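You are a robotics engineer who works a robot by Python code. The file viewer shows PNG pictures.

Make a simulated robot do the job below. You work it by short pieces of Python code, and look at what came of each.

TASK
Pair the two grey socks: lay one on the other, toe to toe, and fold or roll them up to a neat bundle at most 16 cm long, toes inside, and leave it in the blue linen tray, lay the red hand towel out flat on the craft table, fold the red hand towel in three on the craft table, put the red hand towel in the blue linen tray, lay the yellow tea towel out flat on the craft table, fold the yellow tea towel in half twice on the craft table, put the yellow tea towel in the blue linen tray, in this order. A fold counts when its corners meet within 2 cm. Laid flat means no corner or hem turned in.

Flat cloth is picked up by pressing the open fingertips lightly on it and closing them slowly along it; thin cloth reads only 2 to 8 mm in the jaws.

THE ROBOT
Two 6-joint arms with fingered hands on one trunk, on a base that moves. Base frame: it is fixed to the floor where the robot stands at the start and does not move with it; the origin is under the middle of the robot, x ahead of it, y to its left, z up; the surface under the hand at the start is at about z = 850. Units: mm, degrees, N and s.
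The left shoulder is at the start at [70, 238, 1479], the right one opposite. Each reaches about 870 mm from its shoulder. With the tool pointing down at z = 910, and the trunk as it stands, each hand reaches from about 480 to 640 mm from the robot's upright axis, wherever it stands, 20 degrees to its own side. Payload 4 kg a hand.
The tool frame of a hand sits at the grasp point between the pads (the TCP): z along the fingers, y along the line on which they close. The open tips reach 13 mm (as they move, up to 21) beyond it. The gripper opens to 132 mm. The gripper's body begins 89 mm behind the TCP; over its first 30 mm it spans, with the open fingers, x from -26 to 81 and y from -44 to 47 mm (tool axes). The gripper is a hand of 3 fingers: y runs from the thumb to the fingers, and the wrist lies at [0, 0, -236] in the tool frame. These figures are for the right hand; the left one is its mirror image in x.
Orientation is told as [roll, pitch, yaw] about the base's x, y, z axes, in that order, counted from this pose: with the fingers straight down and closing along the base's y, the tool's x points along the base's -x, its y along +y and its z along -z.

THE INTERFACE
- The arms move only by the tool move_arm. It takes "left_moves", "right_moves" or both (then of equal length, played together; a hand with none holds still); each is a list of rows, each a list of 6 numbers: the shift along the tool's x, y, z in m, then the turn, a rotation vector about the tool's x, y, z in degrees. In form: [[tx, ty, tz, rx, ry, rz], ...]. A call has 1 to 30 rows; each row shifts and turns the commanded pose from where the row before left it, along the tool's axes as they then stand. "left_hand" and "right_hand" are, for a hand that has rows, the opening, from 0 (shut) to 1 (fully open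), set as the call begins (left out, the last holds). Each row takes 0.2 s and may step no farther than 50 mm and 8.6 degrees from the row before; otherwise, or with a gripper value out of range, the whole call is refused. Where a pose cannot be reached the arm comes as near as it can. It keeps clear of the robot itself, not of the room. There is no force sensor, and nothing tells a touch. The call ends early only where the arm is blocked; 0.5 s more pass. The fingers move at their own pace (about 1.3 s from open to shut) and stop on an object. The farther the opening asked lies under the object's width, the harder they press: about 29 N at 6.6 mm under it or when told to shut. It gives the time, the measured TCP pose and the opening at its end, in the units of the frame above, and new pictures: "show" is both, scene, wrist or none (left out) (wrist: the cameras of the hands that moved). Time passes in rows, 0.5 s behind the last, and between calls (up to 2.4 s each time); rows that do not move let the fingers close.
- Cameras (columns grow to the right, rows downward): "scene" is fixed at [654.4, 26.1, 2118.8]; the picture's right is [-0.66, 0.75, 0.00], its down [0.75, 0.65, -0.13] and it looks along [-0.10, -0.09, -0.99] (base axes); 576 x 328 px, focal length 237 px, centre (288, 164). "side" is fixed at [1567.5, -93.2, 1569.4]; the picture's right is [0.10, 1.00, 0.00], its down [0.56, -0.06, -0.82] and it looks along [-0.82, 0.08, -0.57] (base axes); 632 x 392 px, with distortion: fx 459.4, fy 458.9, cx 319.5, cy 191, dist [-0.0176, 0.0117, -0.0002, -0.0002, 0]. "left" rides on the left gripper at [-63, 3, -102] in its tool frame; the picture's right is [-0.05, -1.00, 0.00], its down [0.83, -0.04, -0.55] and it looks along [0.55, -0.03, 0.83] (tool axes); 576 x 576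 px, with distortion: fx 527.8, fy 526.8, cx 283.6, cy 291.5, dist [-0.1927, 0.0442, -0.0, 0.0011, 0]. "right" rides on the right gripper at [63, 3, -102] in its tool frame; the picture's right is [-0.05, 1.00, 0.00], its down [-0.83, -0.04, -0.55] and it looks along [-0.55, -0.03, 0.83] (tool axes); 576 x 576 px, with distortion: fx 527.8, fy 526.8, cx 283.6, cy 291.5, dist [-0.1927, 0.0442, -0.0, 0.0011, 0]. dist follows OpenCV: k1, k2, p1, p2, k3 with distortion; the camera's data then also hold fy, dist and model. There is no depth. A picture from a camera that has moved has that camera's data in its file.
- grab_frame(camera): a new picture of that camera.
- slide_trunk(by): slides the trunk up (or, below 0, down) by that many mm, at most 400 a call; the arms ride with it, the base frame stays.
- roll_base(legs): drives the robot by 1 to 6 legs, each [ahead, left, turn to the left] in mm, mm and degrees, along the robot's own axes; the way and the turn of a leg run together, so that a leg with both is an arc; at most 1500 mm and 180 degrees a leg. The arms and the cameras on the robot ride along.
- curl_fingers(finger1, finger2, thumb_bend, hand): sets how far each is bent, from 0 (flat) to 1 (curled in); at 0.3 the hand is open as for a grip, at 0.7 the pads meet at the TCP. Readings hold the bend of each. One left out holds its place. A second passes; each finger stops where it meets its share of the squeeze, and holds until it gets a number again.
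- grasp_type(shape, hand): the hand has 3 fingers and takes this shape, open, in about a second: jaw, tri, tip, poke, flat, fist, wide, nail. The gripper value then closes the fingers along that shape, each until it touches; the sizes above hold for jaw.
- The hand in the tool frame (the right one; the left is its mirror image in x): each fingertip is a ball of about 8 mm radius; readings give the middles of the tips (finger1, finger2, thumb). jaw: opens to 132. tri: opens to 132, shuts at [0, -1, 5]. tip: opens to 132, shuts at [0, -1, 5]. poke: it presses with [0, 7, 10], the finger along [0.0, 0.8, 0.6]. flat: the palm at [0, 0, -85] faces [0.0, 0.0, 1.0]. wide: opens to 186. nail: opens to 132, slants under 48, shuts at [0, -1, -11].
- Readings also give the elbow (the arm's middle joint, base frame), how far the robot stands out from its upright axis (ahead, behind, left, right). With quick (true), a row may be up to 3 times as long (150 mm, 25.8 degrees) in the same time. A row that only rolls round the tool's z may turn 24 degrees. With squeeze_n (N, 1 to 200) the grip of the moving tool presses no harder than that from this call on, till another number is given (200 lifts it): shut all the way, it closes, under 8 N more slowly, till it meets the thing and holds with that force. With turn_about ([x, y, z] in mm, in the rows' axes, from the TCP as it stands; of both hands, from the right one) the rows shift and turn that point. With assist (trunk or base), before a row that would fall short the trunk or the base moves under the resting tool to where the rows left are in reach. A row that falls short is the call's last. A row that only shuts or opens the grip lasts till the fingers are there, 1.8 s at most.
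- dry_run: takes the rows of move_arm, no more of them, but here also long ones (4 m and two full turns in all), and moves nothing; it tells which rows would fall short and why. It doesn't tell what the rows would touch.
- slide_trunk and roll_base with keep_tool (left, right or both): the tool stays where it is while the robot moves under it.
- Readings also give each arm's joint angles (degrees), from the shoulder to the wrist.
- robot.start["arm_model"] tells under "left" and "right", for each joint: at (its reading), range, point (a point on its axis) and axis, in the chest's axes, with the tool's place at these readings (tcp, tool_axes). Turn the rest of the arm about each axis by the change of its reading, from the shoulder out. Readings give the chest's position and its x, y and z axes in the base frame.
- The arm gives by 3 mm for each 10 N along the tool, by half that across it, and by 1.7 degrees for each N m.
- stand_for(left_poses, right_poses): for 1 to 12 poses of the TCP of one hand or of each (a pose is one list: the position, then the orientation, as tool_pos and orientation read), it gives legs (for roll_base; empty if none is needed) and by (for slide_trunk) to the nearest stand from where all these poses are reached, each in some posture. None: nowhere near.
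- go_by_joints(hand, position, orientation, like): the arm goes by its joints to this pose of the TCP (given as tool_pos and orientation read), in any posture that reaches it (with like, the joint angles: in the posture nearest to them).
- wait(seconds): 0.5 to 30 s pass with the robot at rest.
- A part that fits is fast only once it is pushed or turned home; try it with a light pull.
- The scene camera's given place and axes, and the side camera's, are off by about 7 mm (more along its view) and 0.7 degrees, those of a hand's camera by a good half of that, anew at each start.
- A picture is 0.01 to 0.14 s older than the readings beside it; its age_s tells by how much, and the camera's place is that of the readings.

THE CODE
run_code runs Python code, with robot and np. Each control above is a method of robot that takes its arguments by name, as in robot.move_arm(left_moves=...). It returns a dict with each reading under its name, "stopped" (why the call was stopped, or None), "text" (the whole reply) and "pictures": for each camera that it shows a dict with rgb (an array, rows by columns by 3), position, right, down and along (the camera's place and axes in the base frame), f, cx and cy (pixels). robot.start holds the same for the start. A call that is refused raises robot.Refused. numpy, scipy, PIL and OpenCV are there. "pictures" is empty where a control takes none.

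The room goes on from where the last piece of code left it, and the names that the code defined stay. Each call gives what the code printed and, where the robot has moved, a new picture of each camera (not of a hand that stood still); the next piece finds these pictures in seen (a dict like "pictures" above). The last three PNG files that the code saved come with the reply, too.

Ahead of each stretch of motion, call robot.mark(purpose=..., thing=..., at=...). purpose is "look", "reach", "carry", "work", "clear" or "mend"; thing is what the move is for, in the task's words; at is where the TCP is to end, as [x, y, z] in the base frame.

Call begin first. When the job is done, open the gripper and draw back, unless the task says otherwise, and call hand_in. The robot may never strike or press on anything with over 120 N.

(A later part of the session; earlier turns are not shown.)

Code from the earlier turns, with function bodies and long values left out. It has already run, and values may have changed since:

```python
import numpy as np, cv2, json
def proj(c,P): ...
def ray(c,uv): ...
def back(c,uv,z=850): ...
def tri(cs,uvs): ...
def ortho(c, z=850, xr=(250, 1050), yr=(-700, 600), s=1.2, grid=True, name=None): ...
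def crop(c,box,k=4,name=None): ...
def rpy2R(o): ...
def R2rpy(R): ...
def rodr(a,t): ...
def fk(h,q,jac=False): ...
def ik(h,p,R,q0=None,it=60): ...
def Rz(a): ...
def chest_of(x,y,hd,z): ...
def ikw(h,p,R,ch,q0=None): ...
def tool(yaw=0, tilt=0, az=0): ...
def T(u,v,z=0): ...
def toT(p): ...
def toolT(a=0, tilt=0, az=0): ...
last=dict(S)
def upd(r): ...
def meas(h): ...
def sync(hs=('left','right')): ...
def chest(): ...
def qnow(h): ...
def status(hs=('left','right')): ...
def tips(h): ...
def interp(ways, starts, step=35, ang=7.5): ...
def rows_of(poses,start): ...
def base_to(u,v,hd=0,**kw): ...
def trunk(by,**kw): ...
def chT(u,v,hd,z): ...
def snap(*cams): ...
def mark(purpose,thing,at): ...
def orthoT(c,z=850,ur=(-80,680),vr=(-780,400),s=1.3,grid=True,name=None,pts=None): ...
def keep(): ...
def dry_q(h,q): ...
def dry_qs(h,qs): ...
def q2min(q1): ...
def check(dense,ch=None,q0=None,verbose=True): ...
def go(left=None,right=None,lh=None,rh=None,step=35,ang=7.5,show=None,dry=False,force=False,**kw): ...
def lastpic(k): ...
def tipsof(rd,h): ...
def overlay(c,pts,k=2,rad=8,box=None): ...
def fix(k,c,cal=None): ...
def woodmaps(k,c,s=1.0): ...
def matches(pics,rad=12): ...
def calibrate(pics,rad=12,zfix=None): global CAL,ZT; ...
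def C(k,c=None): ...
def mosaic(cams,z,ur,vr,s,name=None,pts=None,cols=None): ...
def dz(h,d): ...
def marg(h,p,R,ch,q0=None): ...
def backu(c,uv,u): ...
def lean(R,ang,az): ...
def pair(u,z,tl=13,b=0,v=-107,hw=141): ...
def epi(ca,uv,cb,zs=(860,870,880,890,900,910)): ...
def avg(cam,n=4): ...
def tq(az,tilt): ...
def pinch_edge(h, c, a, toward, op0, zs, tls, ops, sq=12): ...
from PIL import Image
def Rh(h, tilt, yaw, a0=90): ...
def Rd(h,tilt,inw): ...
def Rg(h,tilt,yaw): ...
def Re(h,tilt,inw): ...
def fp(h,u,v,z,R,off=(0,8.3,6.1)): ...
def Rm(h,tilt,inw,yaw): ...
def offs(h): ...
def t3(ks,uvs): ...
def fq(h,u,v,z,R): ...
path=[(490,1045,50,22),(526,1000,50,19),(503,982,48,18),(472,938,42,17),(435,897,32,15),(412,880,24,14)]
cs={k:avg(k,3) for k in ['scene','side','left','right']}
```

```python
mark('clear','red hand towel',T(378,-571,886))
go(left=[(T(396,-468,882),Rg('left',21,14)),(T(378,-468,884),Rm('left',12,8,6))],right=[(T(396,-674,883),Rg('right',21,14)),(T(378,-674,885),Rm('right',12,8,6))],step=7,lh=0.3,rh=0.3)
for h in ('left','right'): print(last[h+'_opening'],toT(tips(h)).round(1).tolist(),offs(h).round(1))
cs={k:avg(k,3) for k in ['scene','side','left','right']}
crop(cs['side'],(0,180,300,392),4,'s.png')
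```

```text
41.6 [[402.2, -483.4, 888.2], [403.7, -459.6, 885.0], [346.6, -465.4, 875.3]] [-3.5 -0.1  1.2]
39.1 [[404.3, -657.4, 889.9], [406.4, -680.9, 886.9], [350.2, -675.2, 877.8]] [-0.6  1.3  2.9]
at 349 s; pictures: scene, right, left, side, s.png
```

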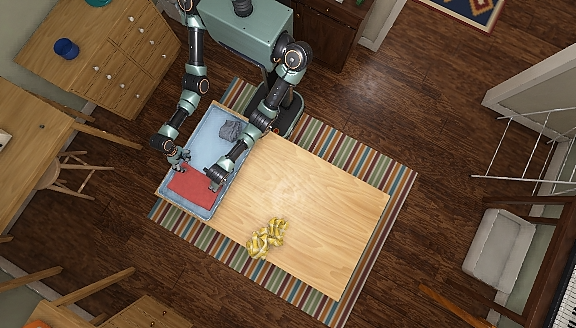

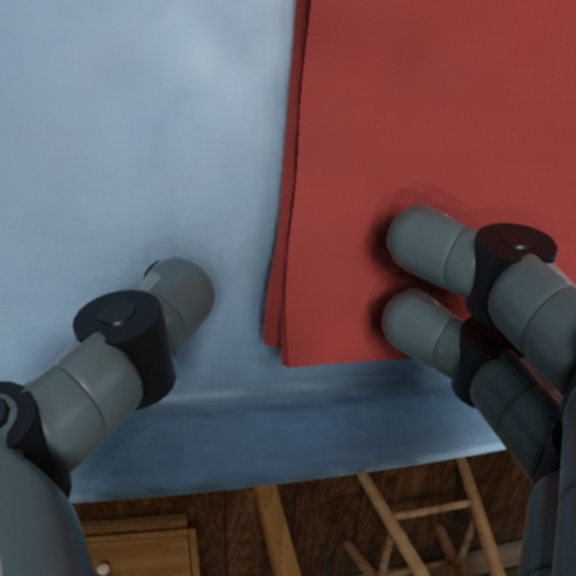

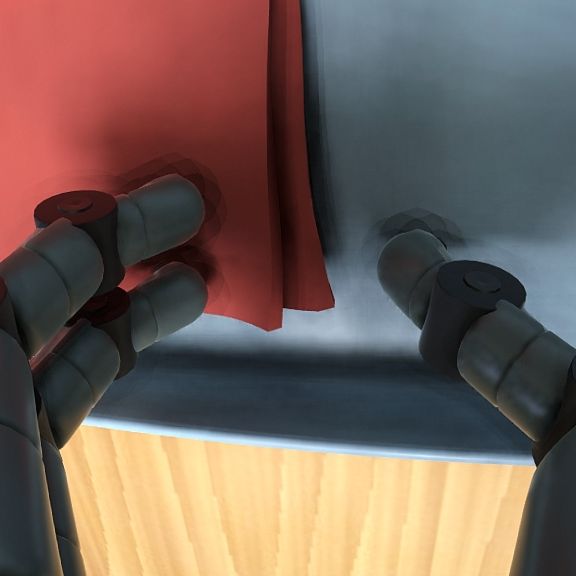

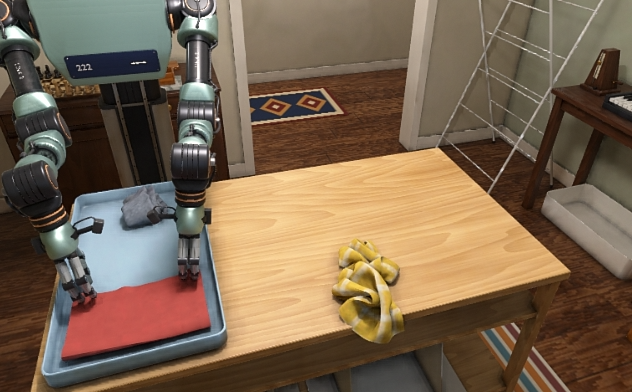

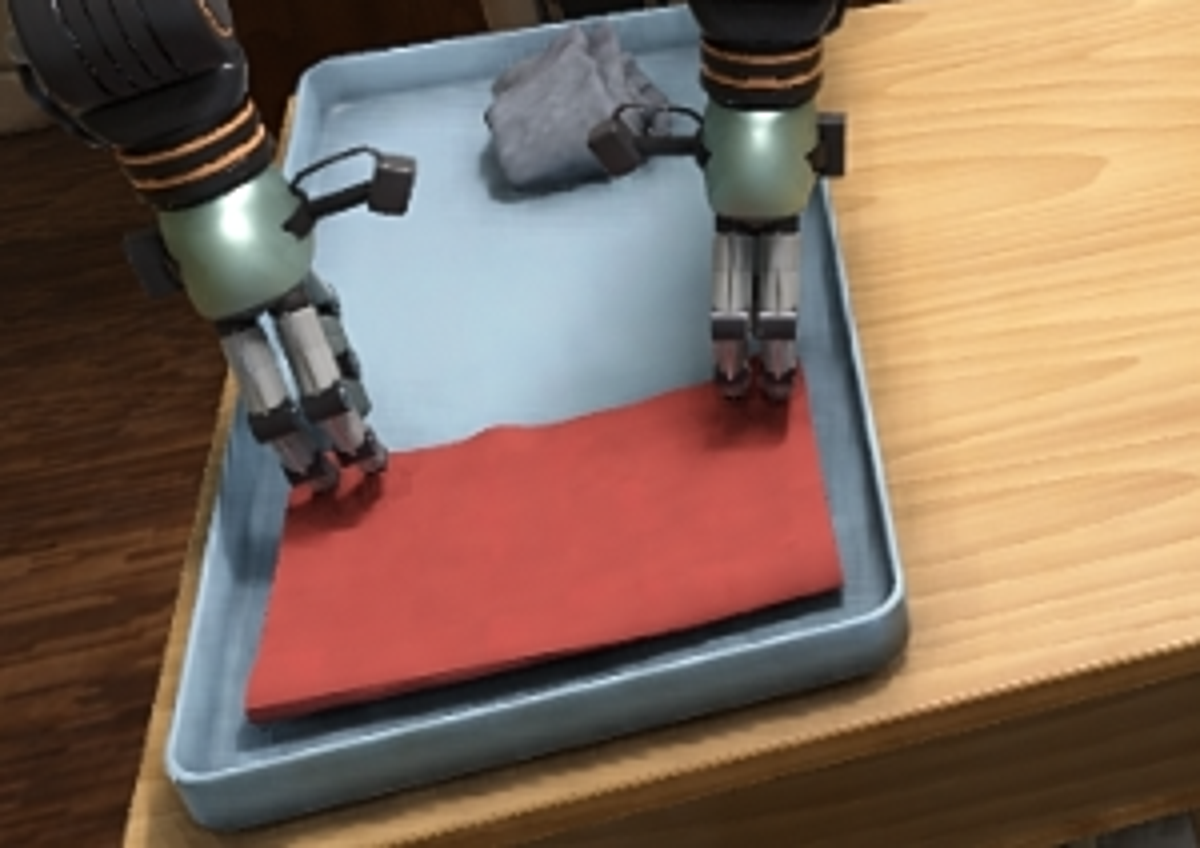

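```python
for z in (868,874,880): print(z,'topL',toT(back(cs['left'],(276,330),z)).round(1),'topR',toT(back(cs['right'],(284,364),z)).round(1))
for z in (857,862): print(z,'crL',toT(back(cs['left'],(333,306),z)).round(1),'crR',toT(back(cs['right'],(266,343),z)).round(1))
c=avg('side',8); crop(c,(315,225,425,355),8,'s.png')
c2=avg('scene',8)
mosaic([c2,c],865,(340,660),(-240,20),2.5,name='m.png')
```

```text
868 topL [[ 381.8 -441.1  868. ]] topR [[ 378.6 -702.2  868. ]]
874 topL [[ 380.3 -444.5  874. ]] topR [[ 377.1 -698.3  874. ]]
880 topL [[ 378.8 -447.9  880. ]] topR [[ 375.6 -694.4  880. ]]
857 crL [[ 367.2 -443.9  857. ]] crR [[ 375.3 -701.3  857. ]]
862 crL [[ 366.5 -446.4  862. ]] crR [[ 374.3 -698.4  862. ]]
at 349 s; pictures: s.png, m.png
```

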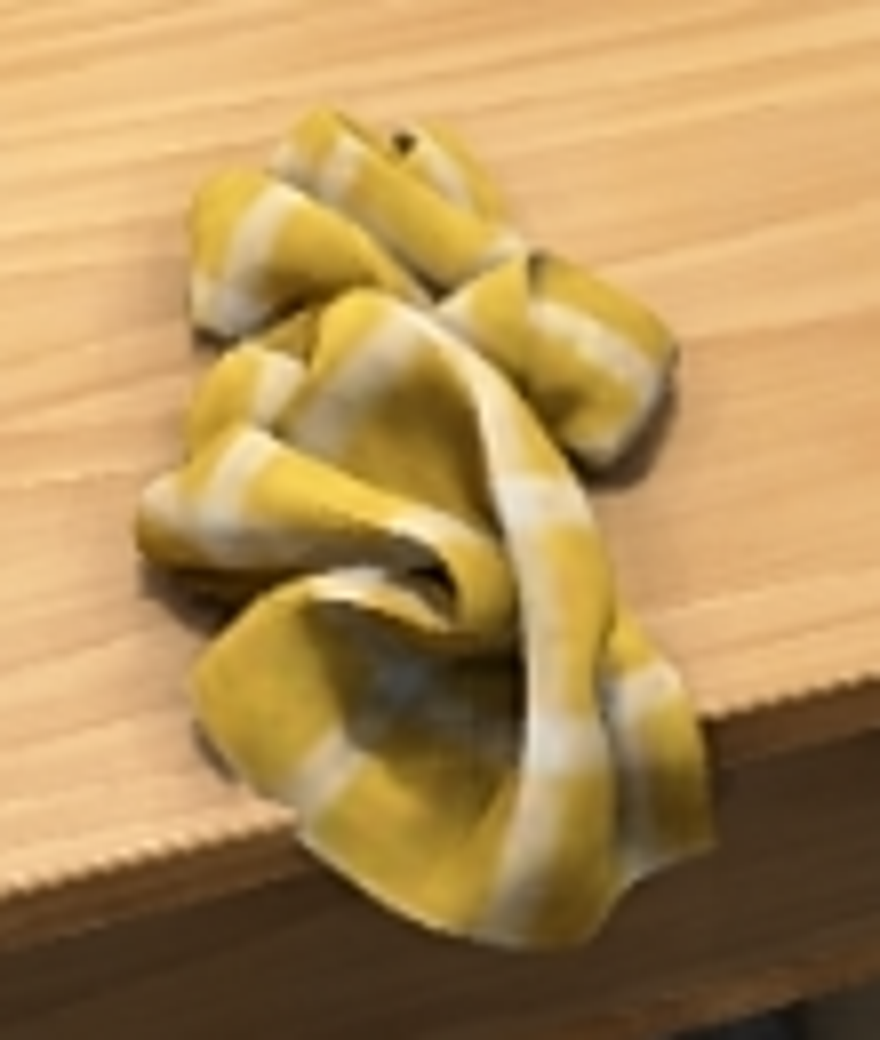

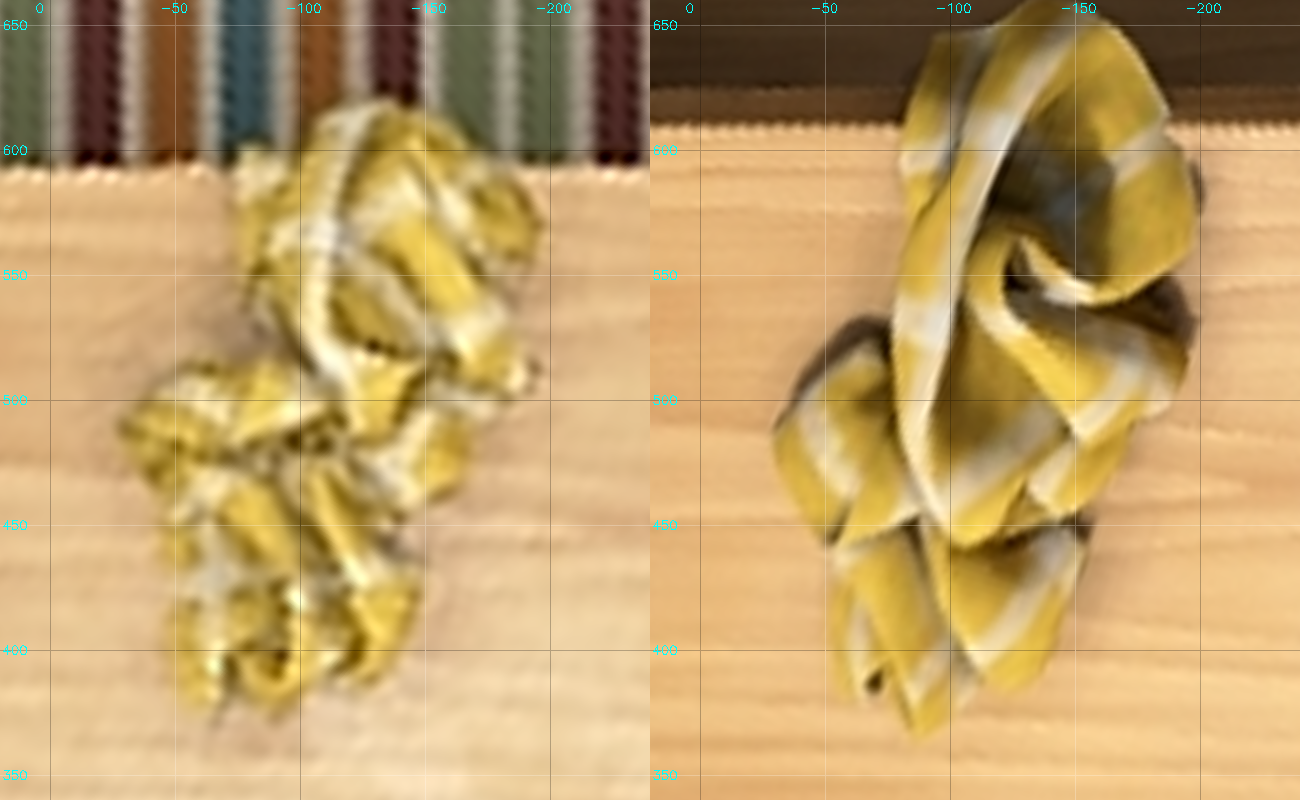

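```python
cs['side']=c
crop(c,(170,250,230,300),14,'s.png')
ca=cs['left']
for uv in [(276,330),(333,306)]:
    print(uv,[(z,proj(c,back(ca,uv,z)).round(1).tolist()) for z in (855,865,875,885)])
crop(c,(40,280,230,375),6,'m.png')
```

```text
(276, 330) [(855, [[208.5, 276.7]]), (865, [[205.2, 273.1]]), (875, [[201.7, 269.4]]), (885, [[198.3, 265.8]])]
(333, 306) [(855, [[203.5, 272.0]]), (865, [[200.5, 268.8]]), (875, [[197.4, 265.5]]), (885, [[194.4, 262.1]])]
at 349 s; pictures: s.png, m.png
```

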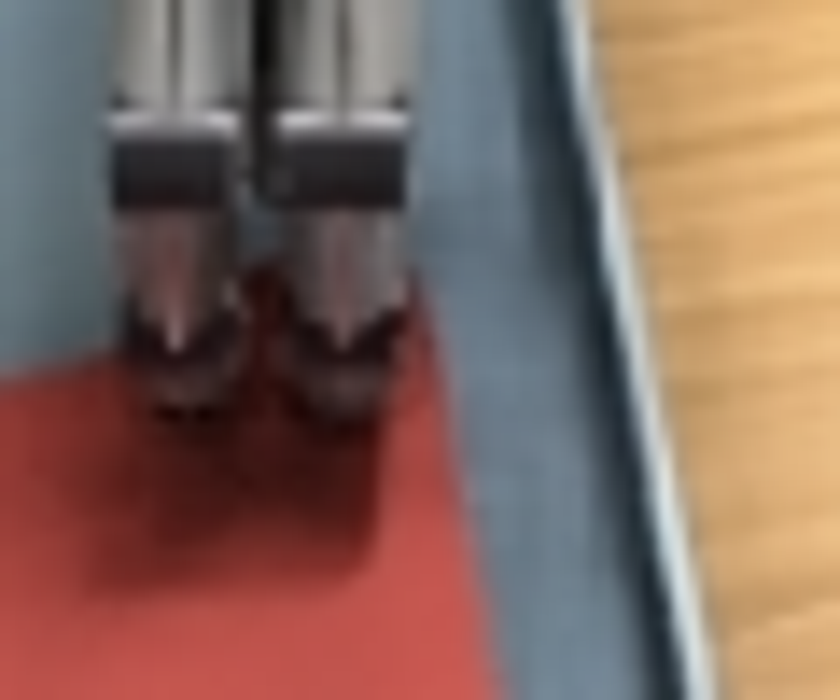

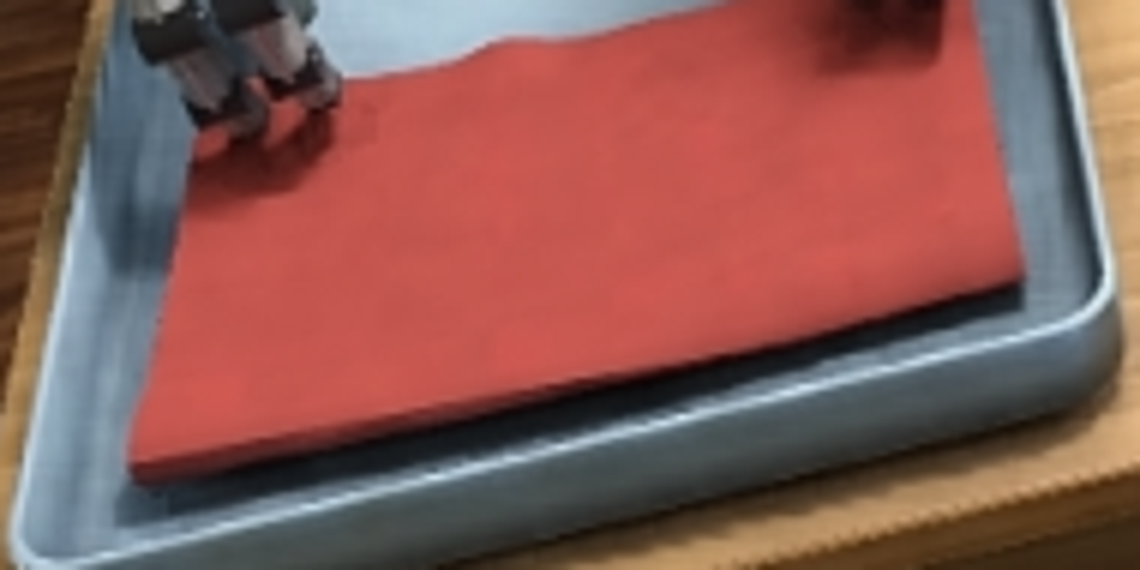

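```python
mark('clear','red hand towel',T(385,-571,950))
go(left=[(T(378,-466,925),Rm('left',14,8,4)),(T(400,-400,1010),Rd('left',50,0))],
   right=[(T(378,-676,925),Rm('right',14,8,4)),(T(330,-770,1010),Rd('right',30,0))],step=30,ang=8.4,lh=0.5,rh=0.5)
mark('reach','yellow tea towel',T(420,-112,1010))
base_to(-276,-300,0); status()
cs={k:avg(k,4) for k in ['scene','side','left','right']}
Image.fromarray(cs['left']['rgb'].astype(np.uint8)).resize((1152,1152),Image.BICUBIC).save('l.png')
```

```text
left T [ 414.3 -101.1 1010.4] meas-cmd [0. 0. 0.] rot err 0.0 open 64.8 q [ 26.  -8. 101.  -8. -77.  89.]
right T [ 351.1 -472.8 1011.2] meas-cmd [0. 0. 0.] rot err 0.0 open 65.9 q [  31.  -13.  104.  -13. -104.   86.]
base T [-274. -301.] hd -0.1 chest z 1269.6 t 354.4
at 354 s; pictures: scene, right, left, side, l.png
```

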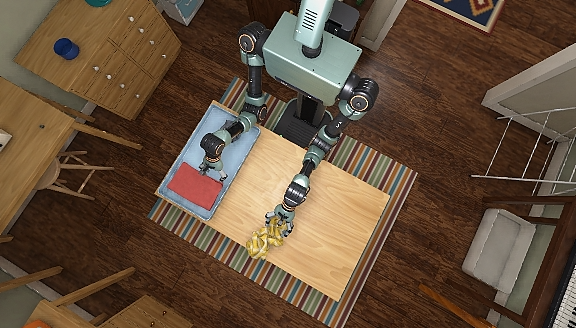

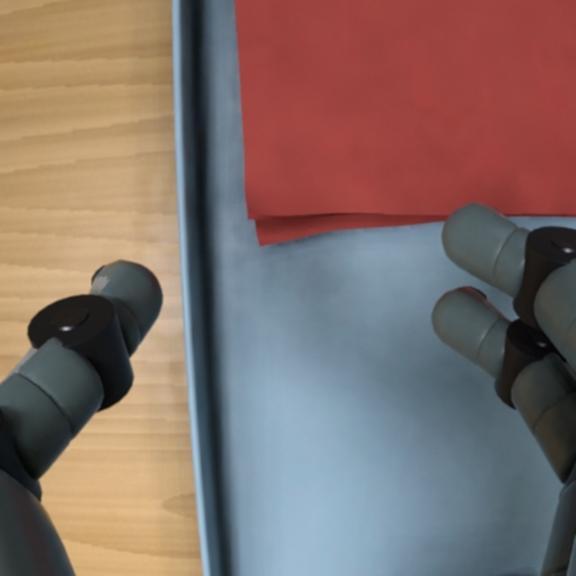

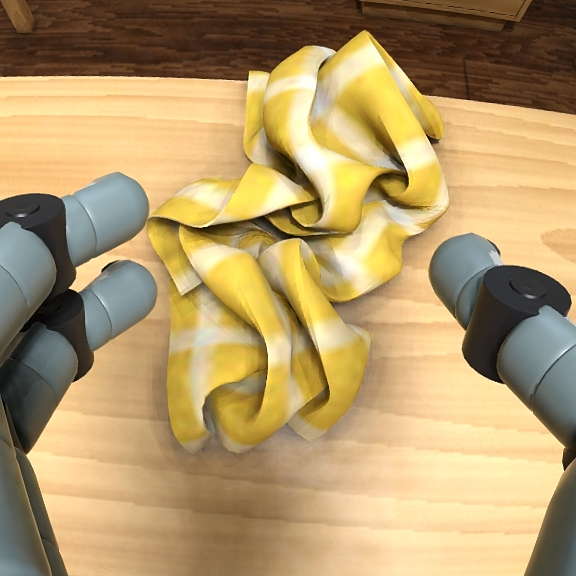

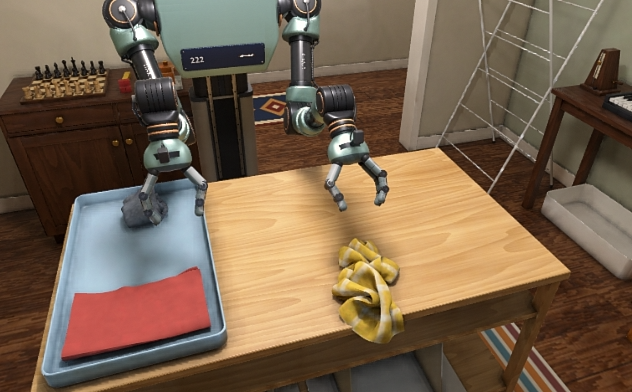

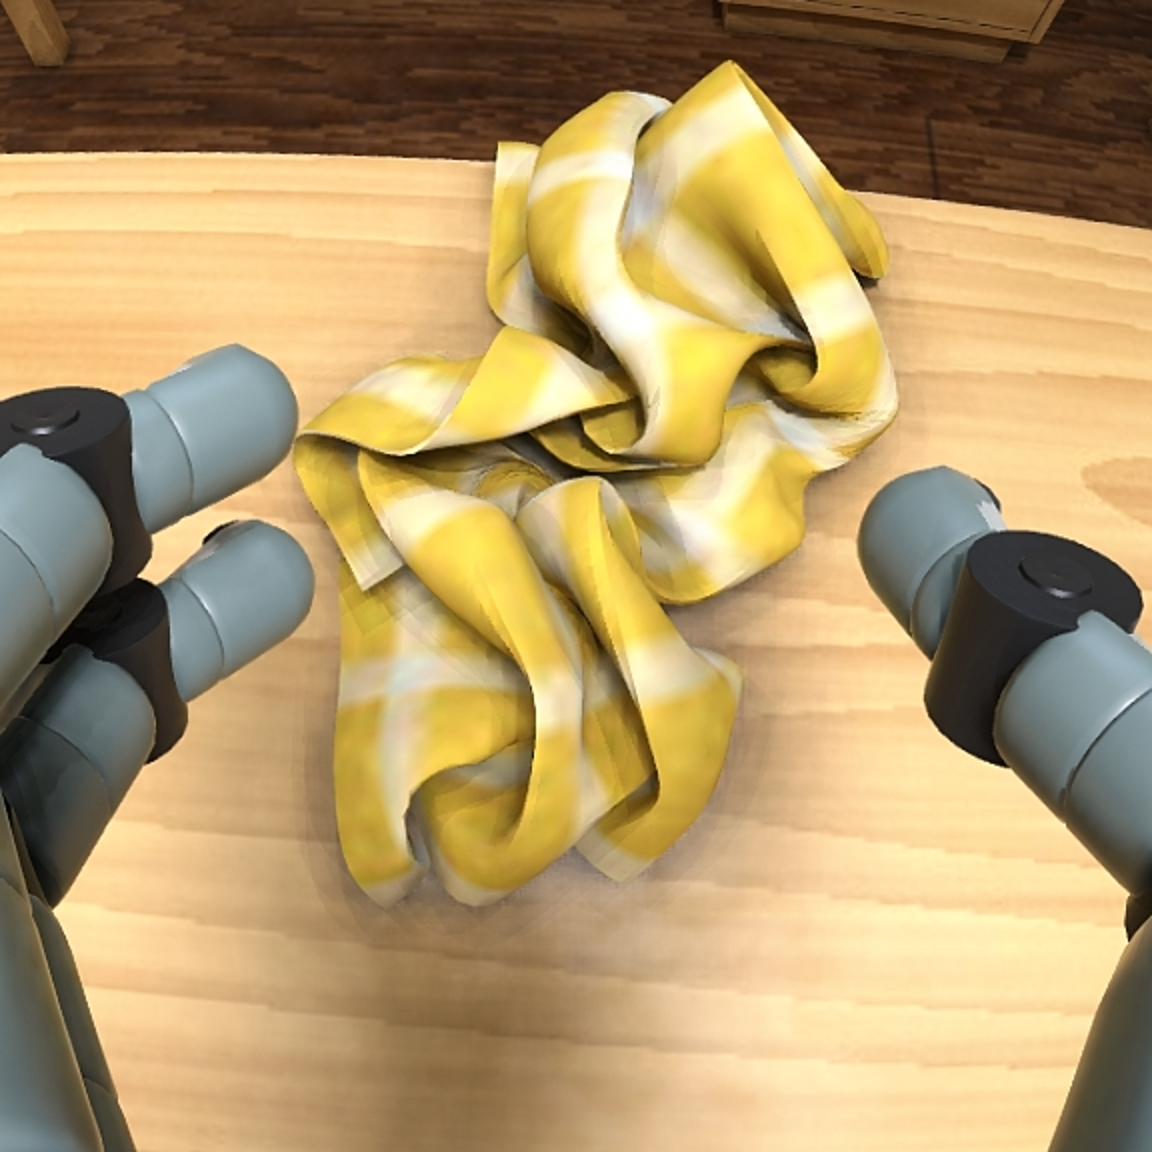

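```python
cl_=avg('left',10); cs['left']=cl_
def zoom(c,box,k,name,g=1.0):
    im=c['rgb'][box[1]:box[3],box[0]:box[2]].astype(float)
    im=255*(im/255)**g
    Image.fromarray(np.clip(im,0,255).astype(np.uint8)).resize(((box[2]-box[0])*k,(box[3]-box[1])*k),Image.LANCZOS).save(name)
zoom(cl_,(135,200,395,470),5,'a.png',1.5)
zoom(cl_,(135,20,460,290),4,'b.png',1.5)
print(toT(back(cs['right'],(249,218),872)).round(1),toT(back(cs['right'],(260,246),862)).round(1))
```

```text
[[ 380.9 -448.8  872. ]] [[ 367.1 -453.2  862. ]]
at 354 s; pictures: a.png, b.png
```

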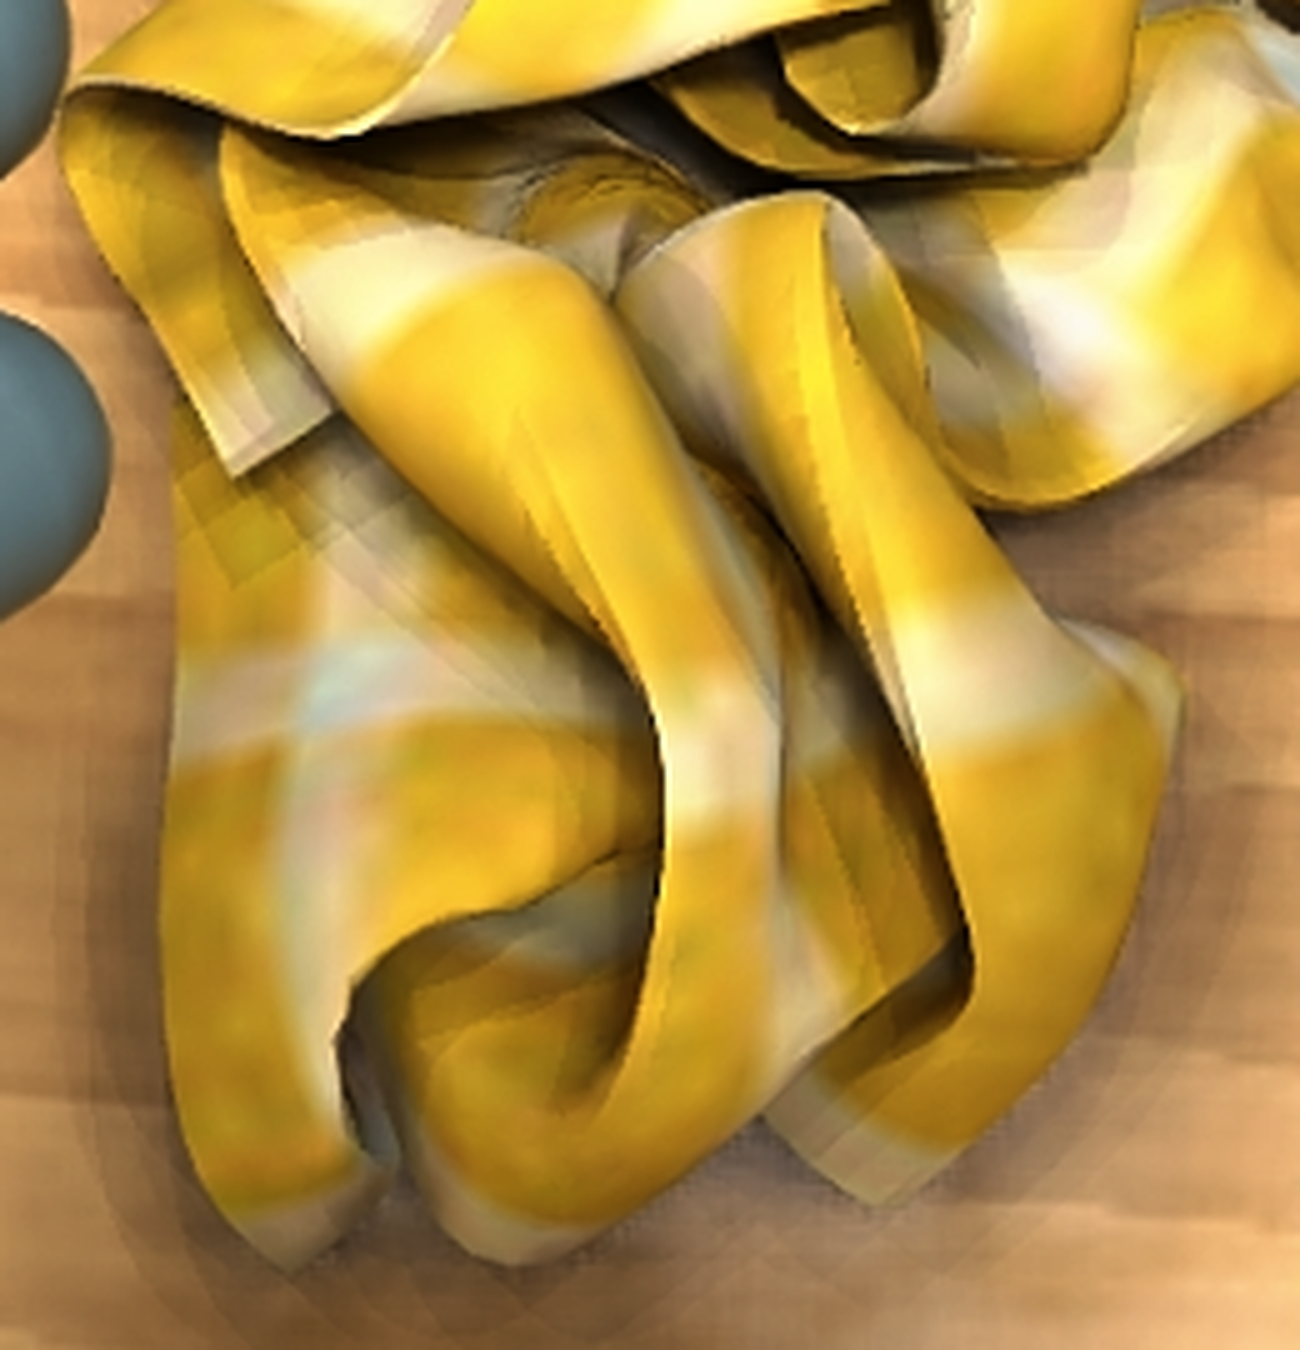

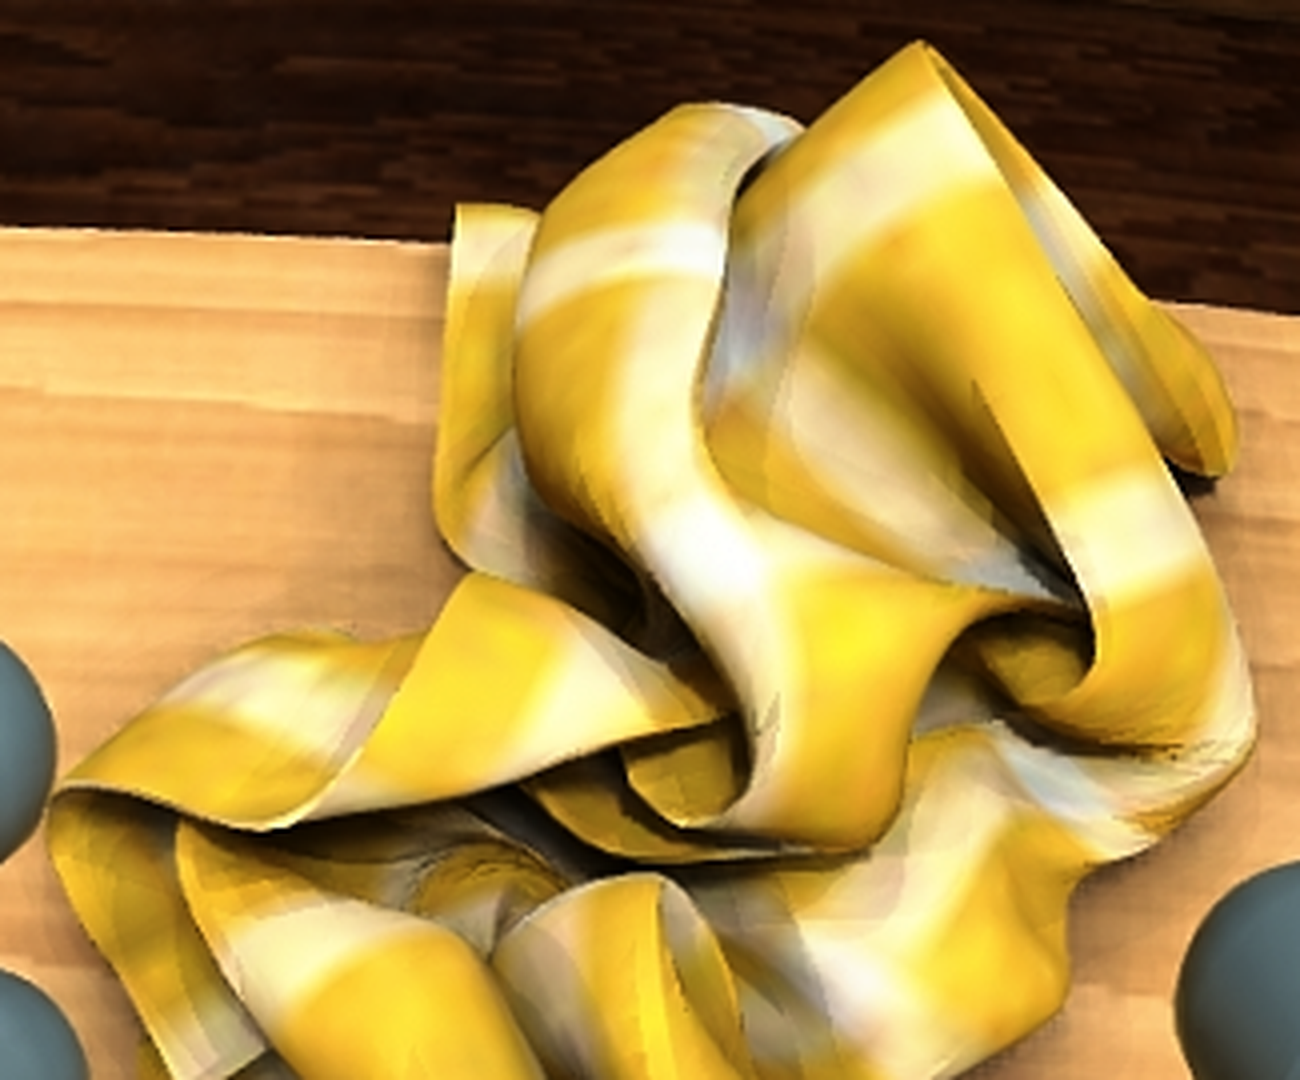

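```python
cs['side']=avg('side',10)
from PIL import ImageDraw
def show_epi(ca,uvs,cb,box,k,name,zs=(850,865,880,895,910)):
    im=Image.fromarray(cb['rgb'][box[1]:box[3],box[0]:box[2]].astype(np.uint8)).resize(((box[2]-box[0])*k,(box[3]-box[1])*k),Image.LANCZOS)
    dr=ImageDraw.Draw(im); cols=['red','blue','green','magenta','cyan','black']
    for i,uv in enumerate(uvs):
        for z in zs:
            p=proj(cb,back(ca,uv,z))[0]; x,y=(p[0]+.5-box[0])*k,(p[1]+.5-box[1])*k
            dr.ellipse([x-3,y-3,x+3,y+3],fill=cols[i%6]); dr.text((x+5,y-5),str(z),fill=cols[i%6])
    im.save(name)
pts=[(182,295),(148,219),(201,282),(202,227),(310,441)]
show_epi(cl_,pts,cs['side'],(325,228,415,300),13,'s.png')
for uv in pts: print(uv,[toT(back(cl_,uv,z)).round(0).tolist()[0] for z in (855,875,895)])
```

```text
(182, 295) [[451.0, -51.0, 855.0], [445.0, -54.0, 875.0], [440.0, -58.0, 895.0]]
(148, 219) [[494.0, -27.0, 855.0], [485.0, -32.0, 875.0], [476.0, -37.0, 895.0]]
(201, 282) [[459.0, -60.0, 855.0], [453.0, -63.0, 875.0], [447.0, -66.0, 895.0]]
(202, 227) [[490.0, -58.0, 855.0], [482.0, -61.0, 875.0], [474.0, -64.0, 895.0]]
(310, 441) [[379.0, -121.0, 855.0], [379.0, -119.0, 875.0], [379.0, -118.0, 895.0]]
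at 354 s; pictures: s.png
```

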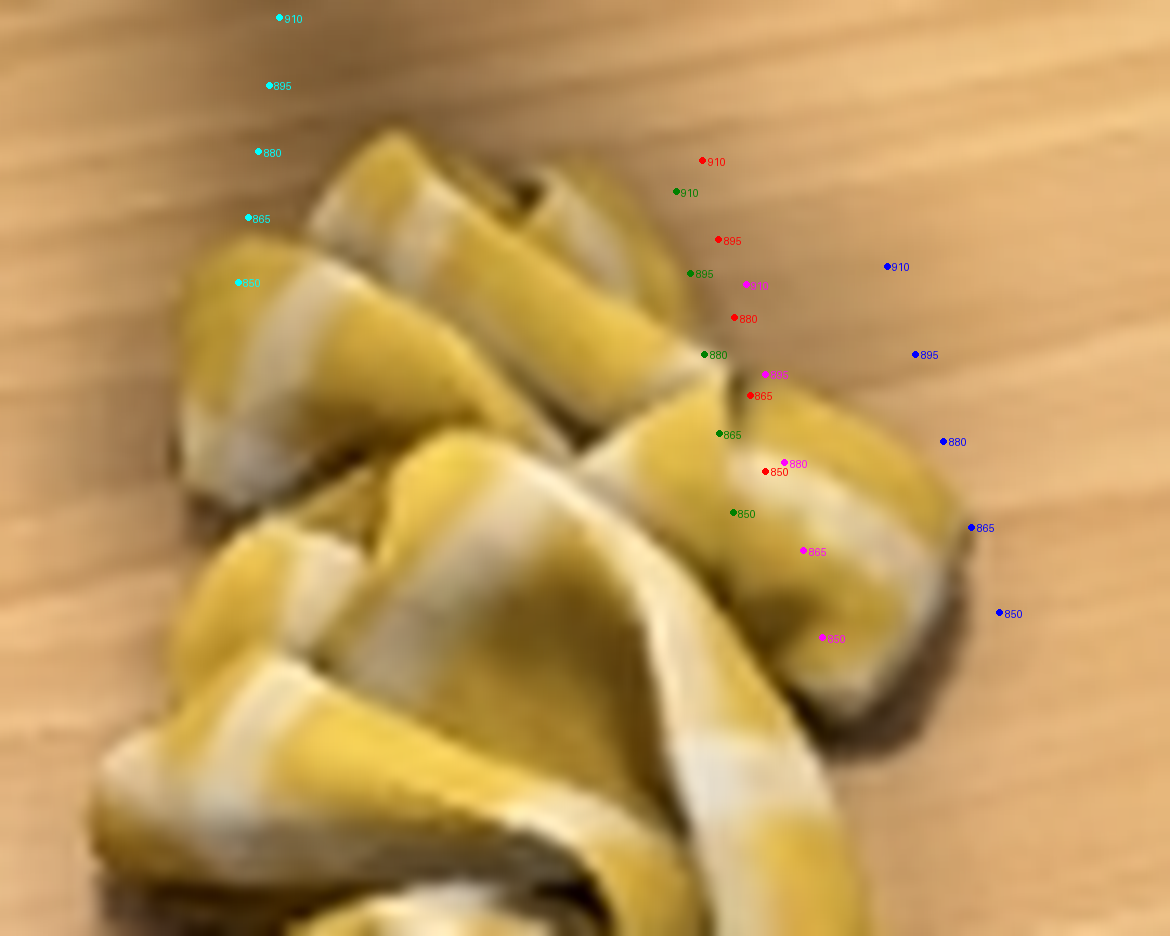

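```python
R1=toolT(115,25,25); OFF=(0,-24.5,4.3)
mark('reach','yellow tea towel',fp('left',466,-56,862,R1,OFF)[0])
go(left=[fp('left',462,-53,925,R1,OFF)],lh=32/131,step=25,squeeze_n=14)
status(['left']); print(toT(tips('left')).round(1).tolist())
cl2=avg('left',6); zoom(cl2,(0,0,576,576),2,'a.png',1.3)
```

```text
left T [451.2 -32.6 930.8] meas-cmd [ 1.4 -0.8  1.9] rot err 0.5 open 32.4 q [ 47.  -2.  62. -12. -86. 114.]
base T [-274. -301.] hd -0.2 chest z 1269.3 t 356.0
[[453.0, -4.7, 931.8], [433.2, -14.3, 921.8], [463.2, -55.1, 927.2]]
at 356 s; pictures: scene, left, side, a.png
```

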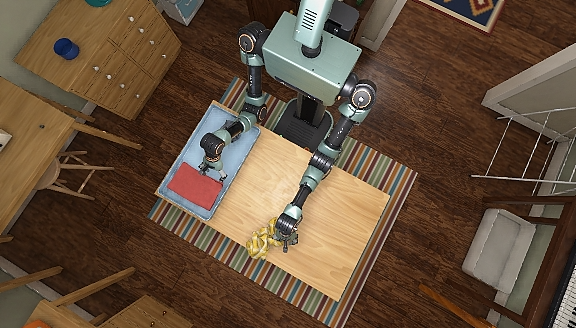

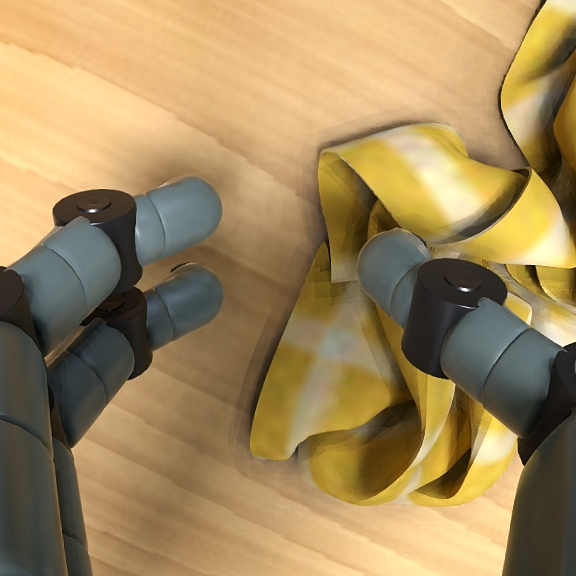

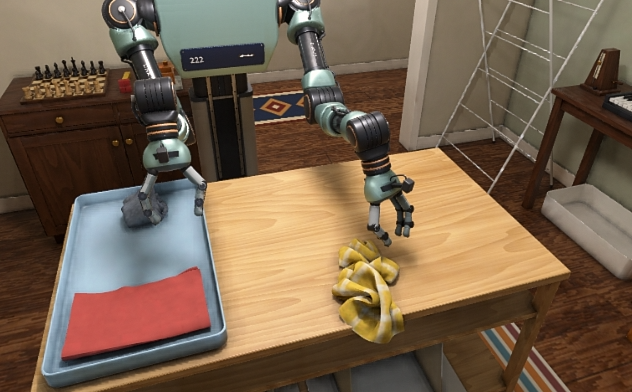

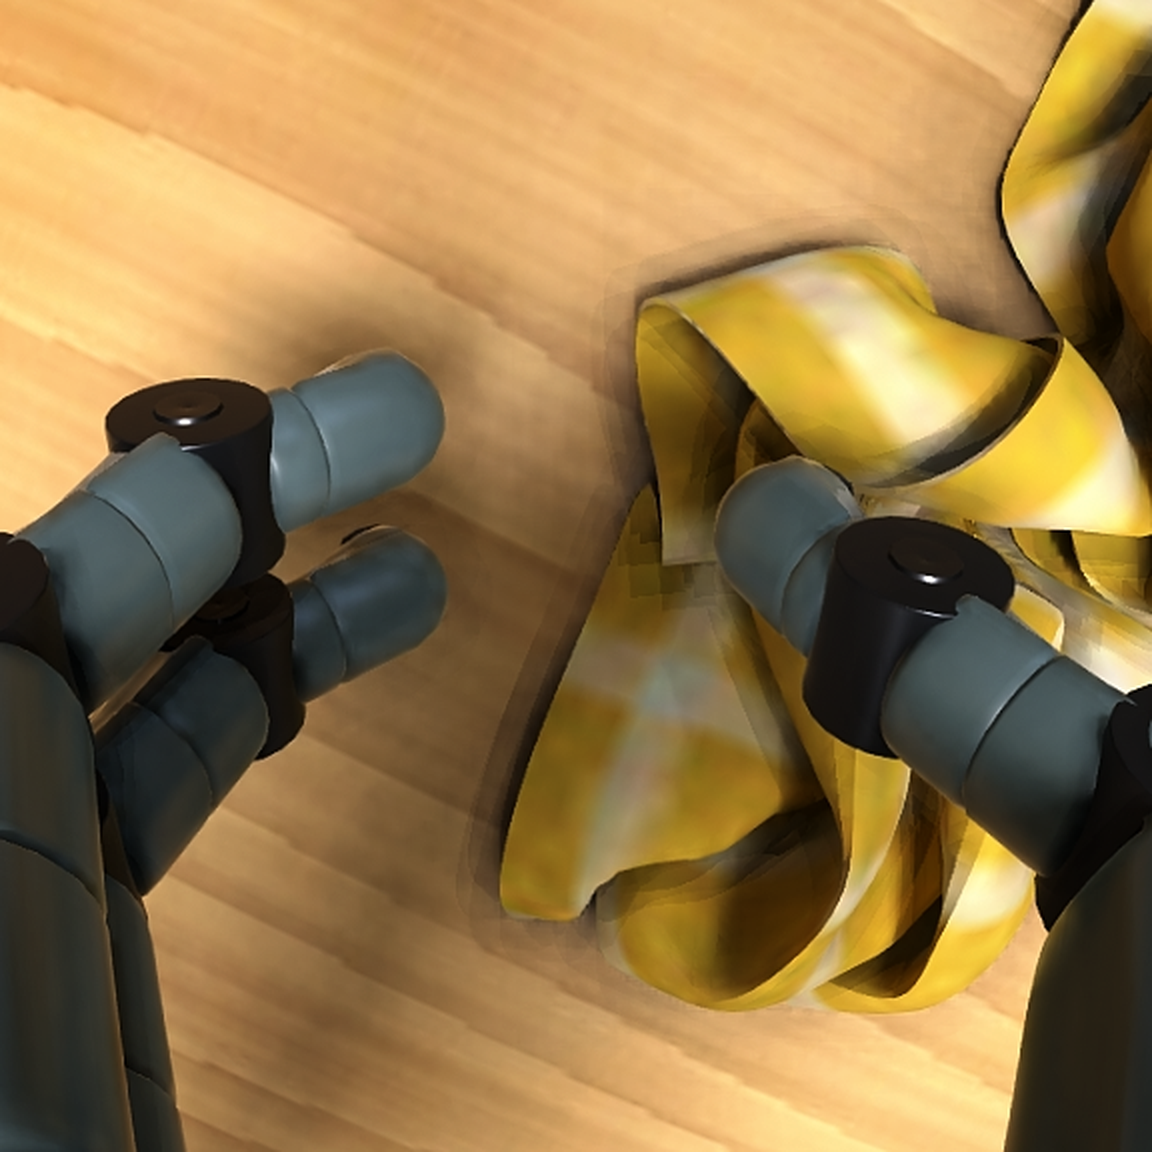

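```python
def t2(a,ua,b,ub):
    p,e=tri([a,b],[ua,ub]); return toT(p).round(1),e
print('C1',t2(cl_,(182,295),cl2,(331,281)))
print('apex',t2(cl_,(150,218),cl2,(322,151)))
print('ridge end',t2(cl_,(181,226),cl2,(377,200)))
print('near-left tip',t2(cl_,(193,453),cl2,(255,457)))
for z in (855,865,875,885): print(z,toT(back(cl2,(326,243),z)).round(1),toT(back(cl2,(369,228),z)).round(1),toT(back(cl_,(185,255),z)).round(1))
```

```text
C1 (array([448.5, -52.8, 864.8]), [0.4, 0.4])
apex (array([488.4, -30. , 866.1]), [1.5, 1.5])
ridge end (array([479.7, -51.1, 880.8]), [0.2, 0.2])
near-left tip (array([369.6, -62.7, 850.6]), [0.3, 0.3])
855 [[459.7 -46.3 855. ]] [[472.1 -57.9 855. ]] [[473.5 -50.2 855. ]]
865 [[459.9 -45.1 865. ]] [[471.6 -56.1 865. ]] [[469.9 -51.9 865. ]]
875 [[460.  -43.9 875. ]] [[471.1 -54.3 875. ]] [[466.3 -53.6 875. ]]
885 [[460.1 -42.7 885. ]] [[470.5 -52.5 885. ]] [[462.8 -55.3 885. ]]
at 356 s; pictures: none, as the robot has not moved
```

```python
R1=toolT(117,18,27); oL=np.array([1.2,-1,2])
def th(u,v,z,R,op): return fp('left',u-oL[0],v-oL[1],z-oL[2],R,(0,-(op+17)/2,4.3))
go(left=[th(457,-51,895,R1,32),th(457,-52,876,R1,32),th(468,-62,872,R1,32),th(468,-62,861.5,R1,32)],step=8)
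status(['left']); print(toT(tips('left')).round(1).tolist())
cl3=avg('left',4); zoom(cl3,(100,100,476,420),3,'a.png',1.2)
```

```text
left T [456.3 -41.4 868. ] meas-cmd [ 2.1 -1.2  4.4] rot err 0.3 open 32.2 q [ 54.  -1.  40. -10. -78. 118.]
base T [-274. -301.] hd -0.2 chest z 1269.3 t 358.8
[[457.0, -13.4, 867.4], [436.5, -24.5, 861.1], [468.8, -63.6, 864.3]]
at 359 s; pictures: scene, left, side, a.png
```

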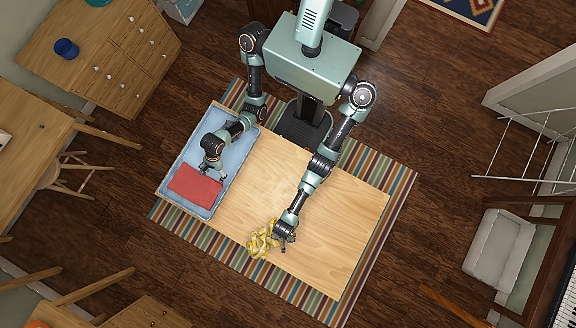

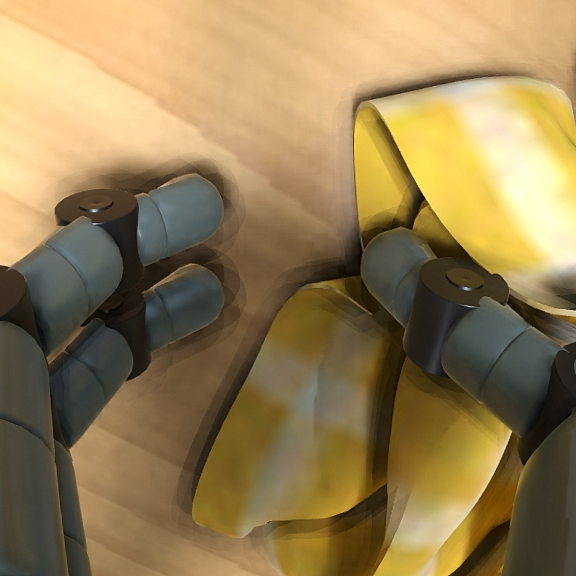

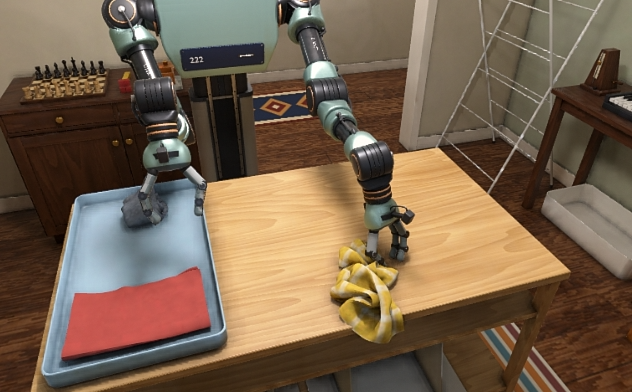

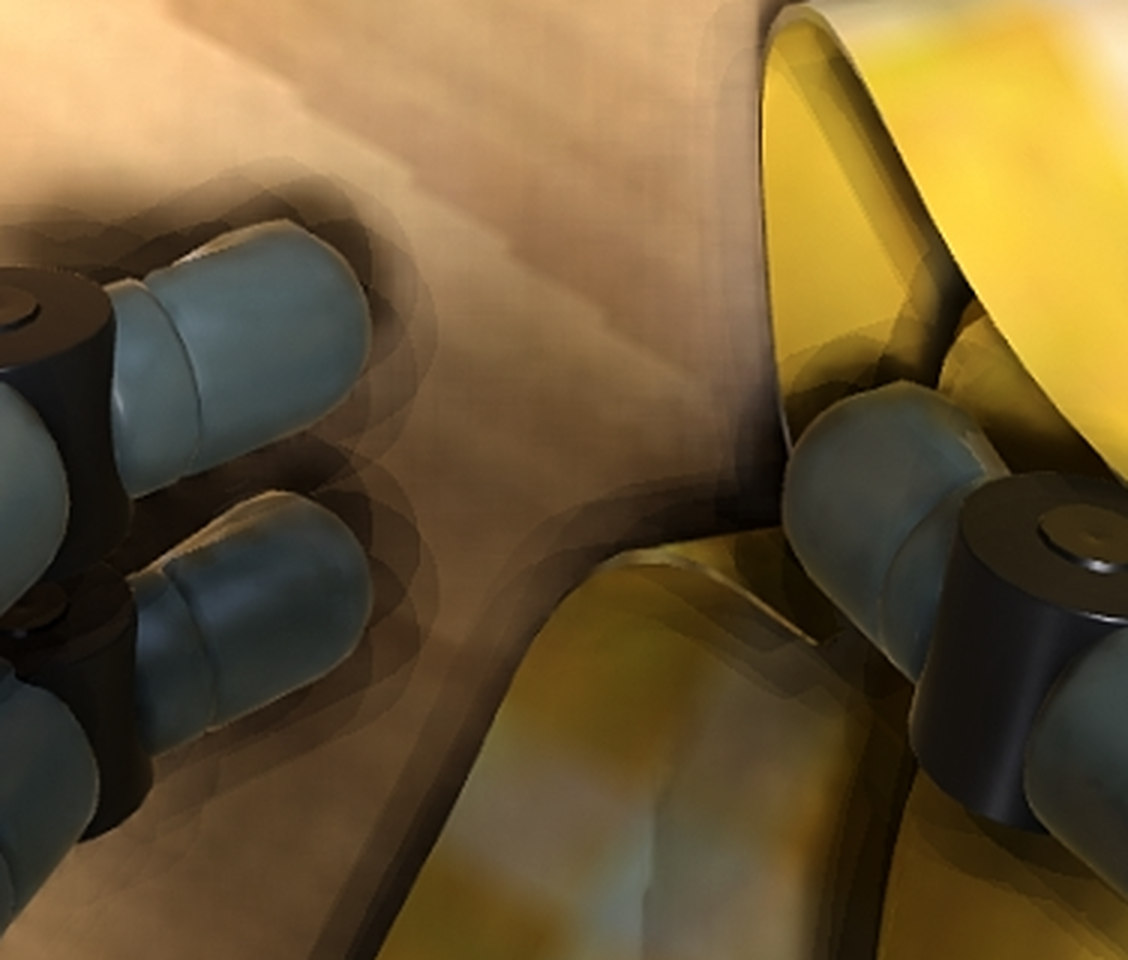

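```python
R2=lean(toolT(117,18,27),9,117); oL=np.array([1.5,-1,2.2])
mark('work','yellow tea towel',th(448,-24,859,R2,32)[0])
go(left=[th(467,-60,866,R1,32),th(458,-42,863,lean(R1,5,117),32),th(449,-24,858.5,R2,32)],step=6)
status(['left']); print(toT(tips('left')).round(1).tolist())
cl3=avg('left',4); zoom(cl3,(150,50,576,420),3,'a.png',1.2)
```

```text
left T [438.8  -5.8 869.5] meas-cmd [ 3.8 -2.5  5.3] rot err 0.6 open 31.7 q [ 53.  -1.  42. -16. -82. 117.]
base T [-274. -301.] hd -0.2 chest z 1269.3 t 360.9
[[439.6, 21.9, 872.6], [418.8, 11.9, 864.0], [450.9, -27.5, 862.2]]
at 361 s; pictures: scene, left, side, a.png
```

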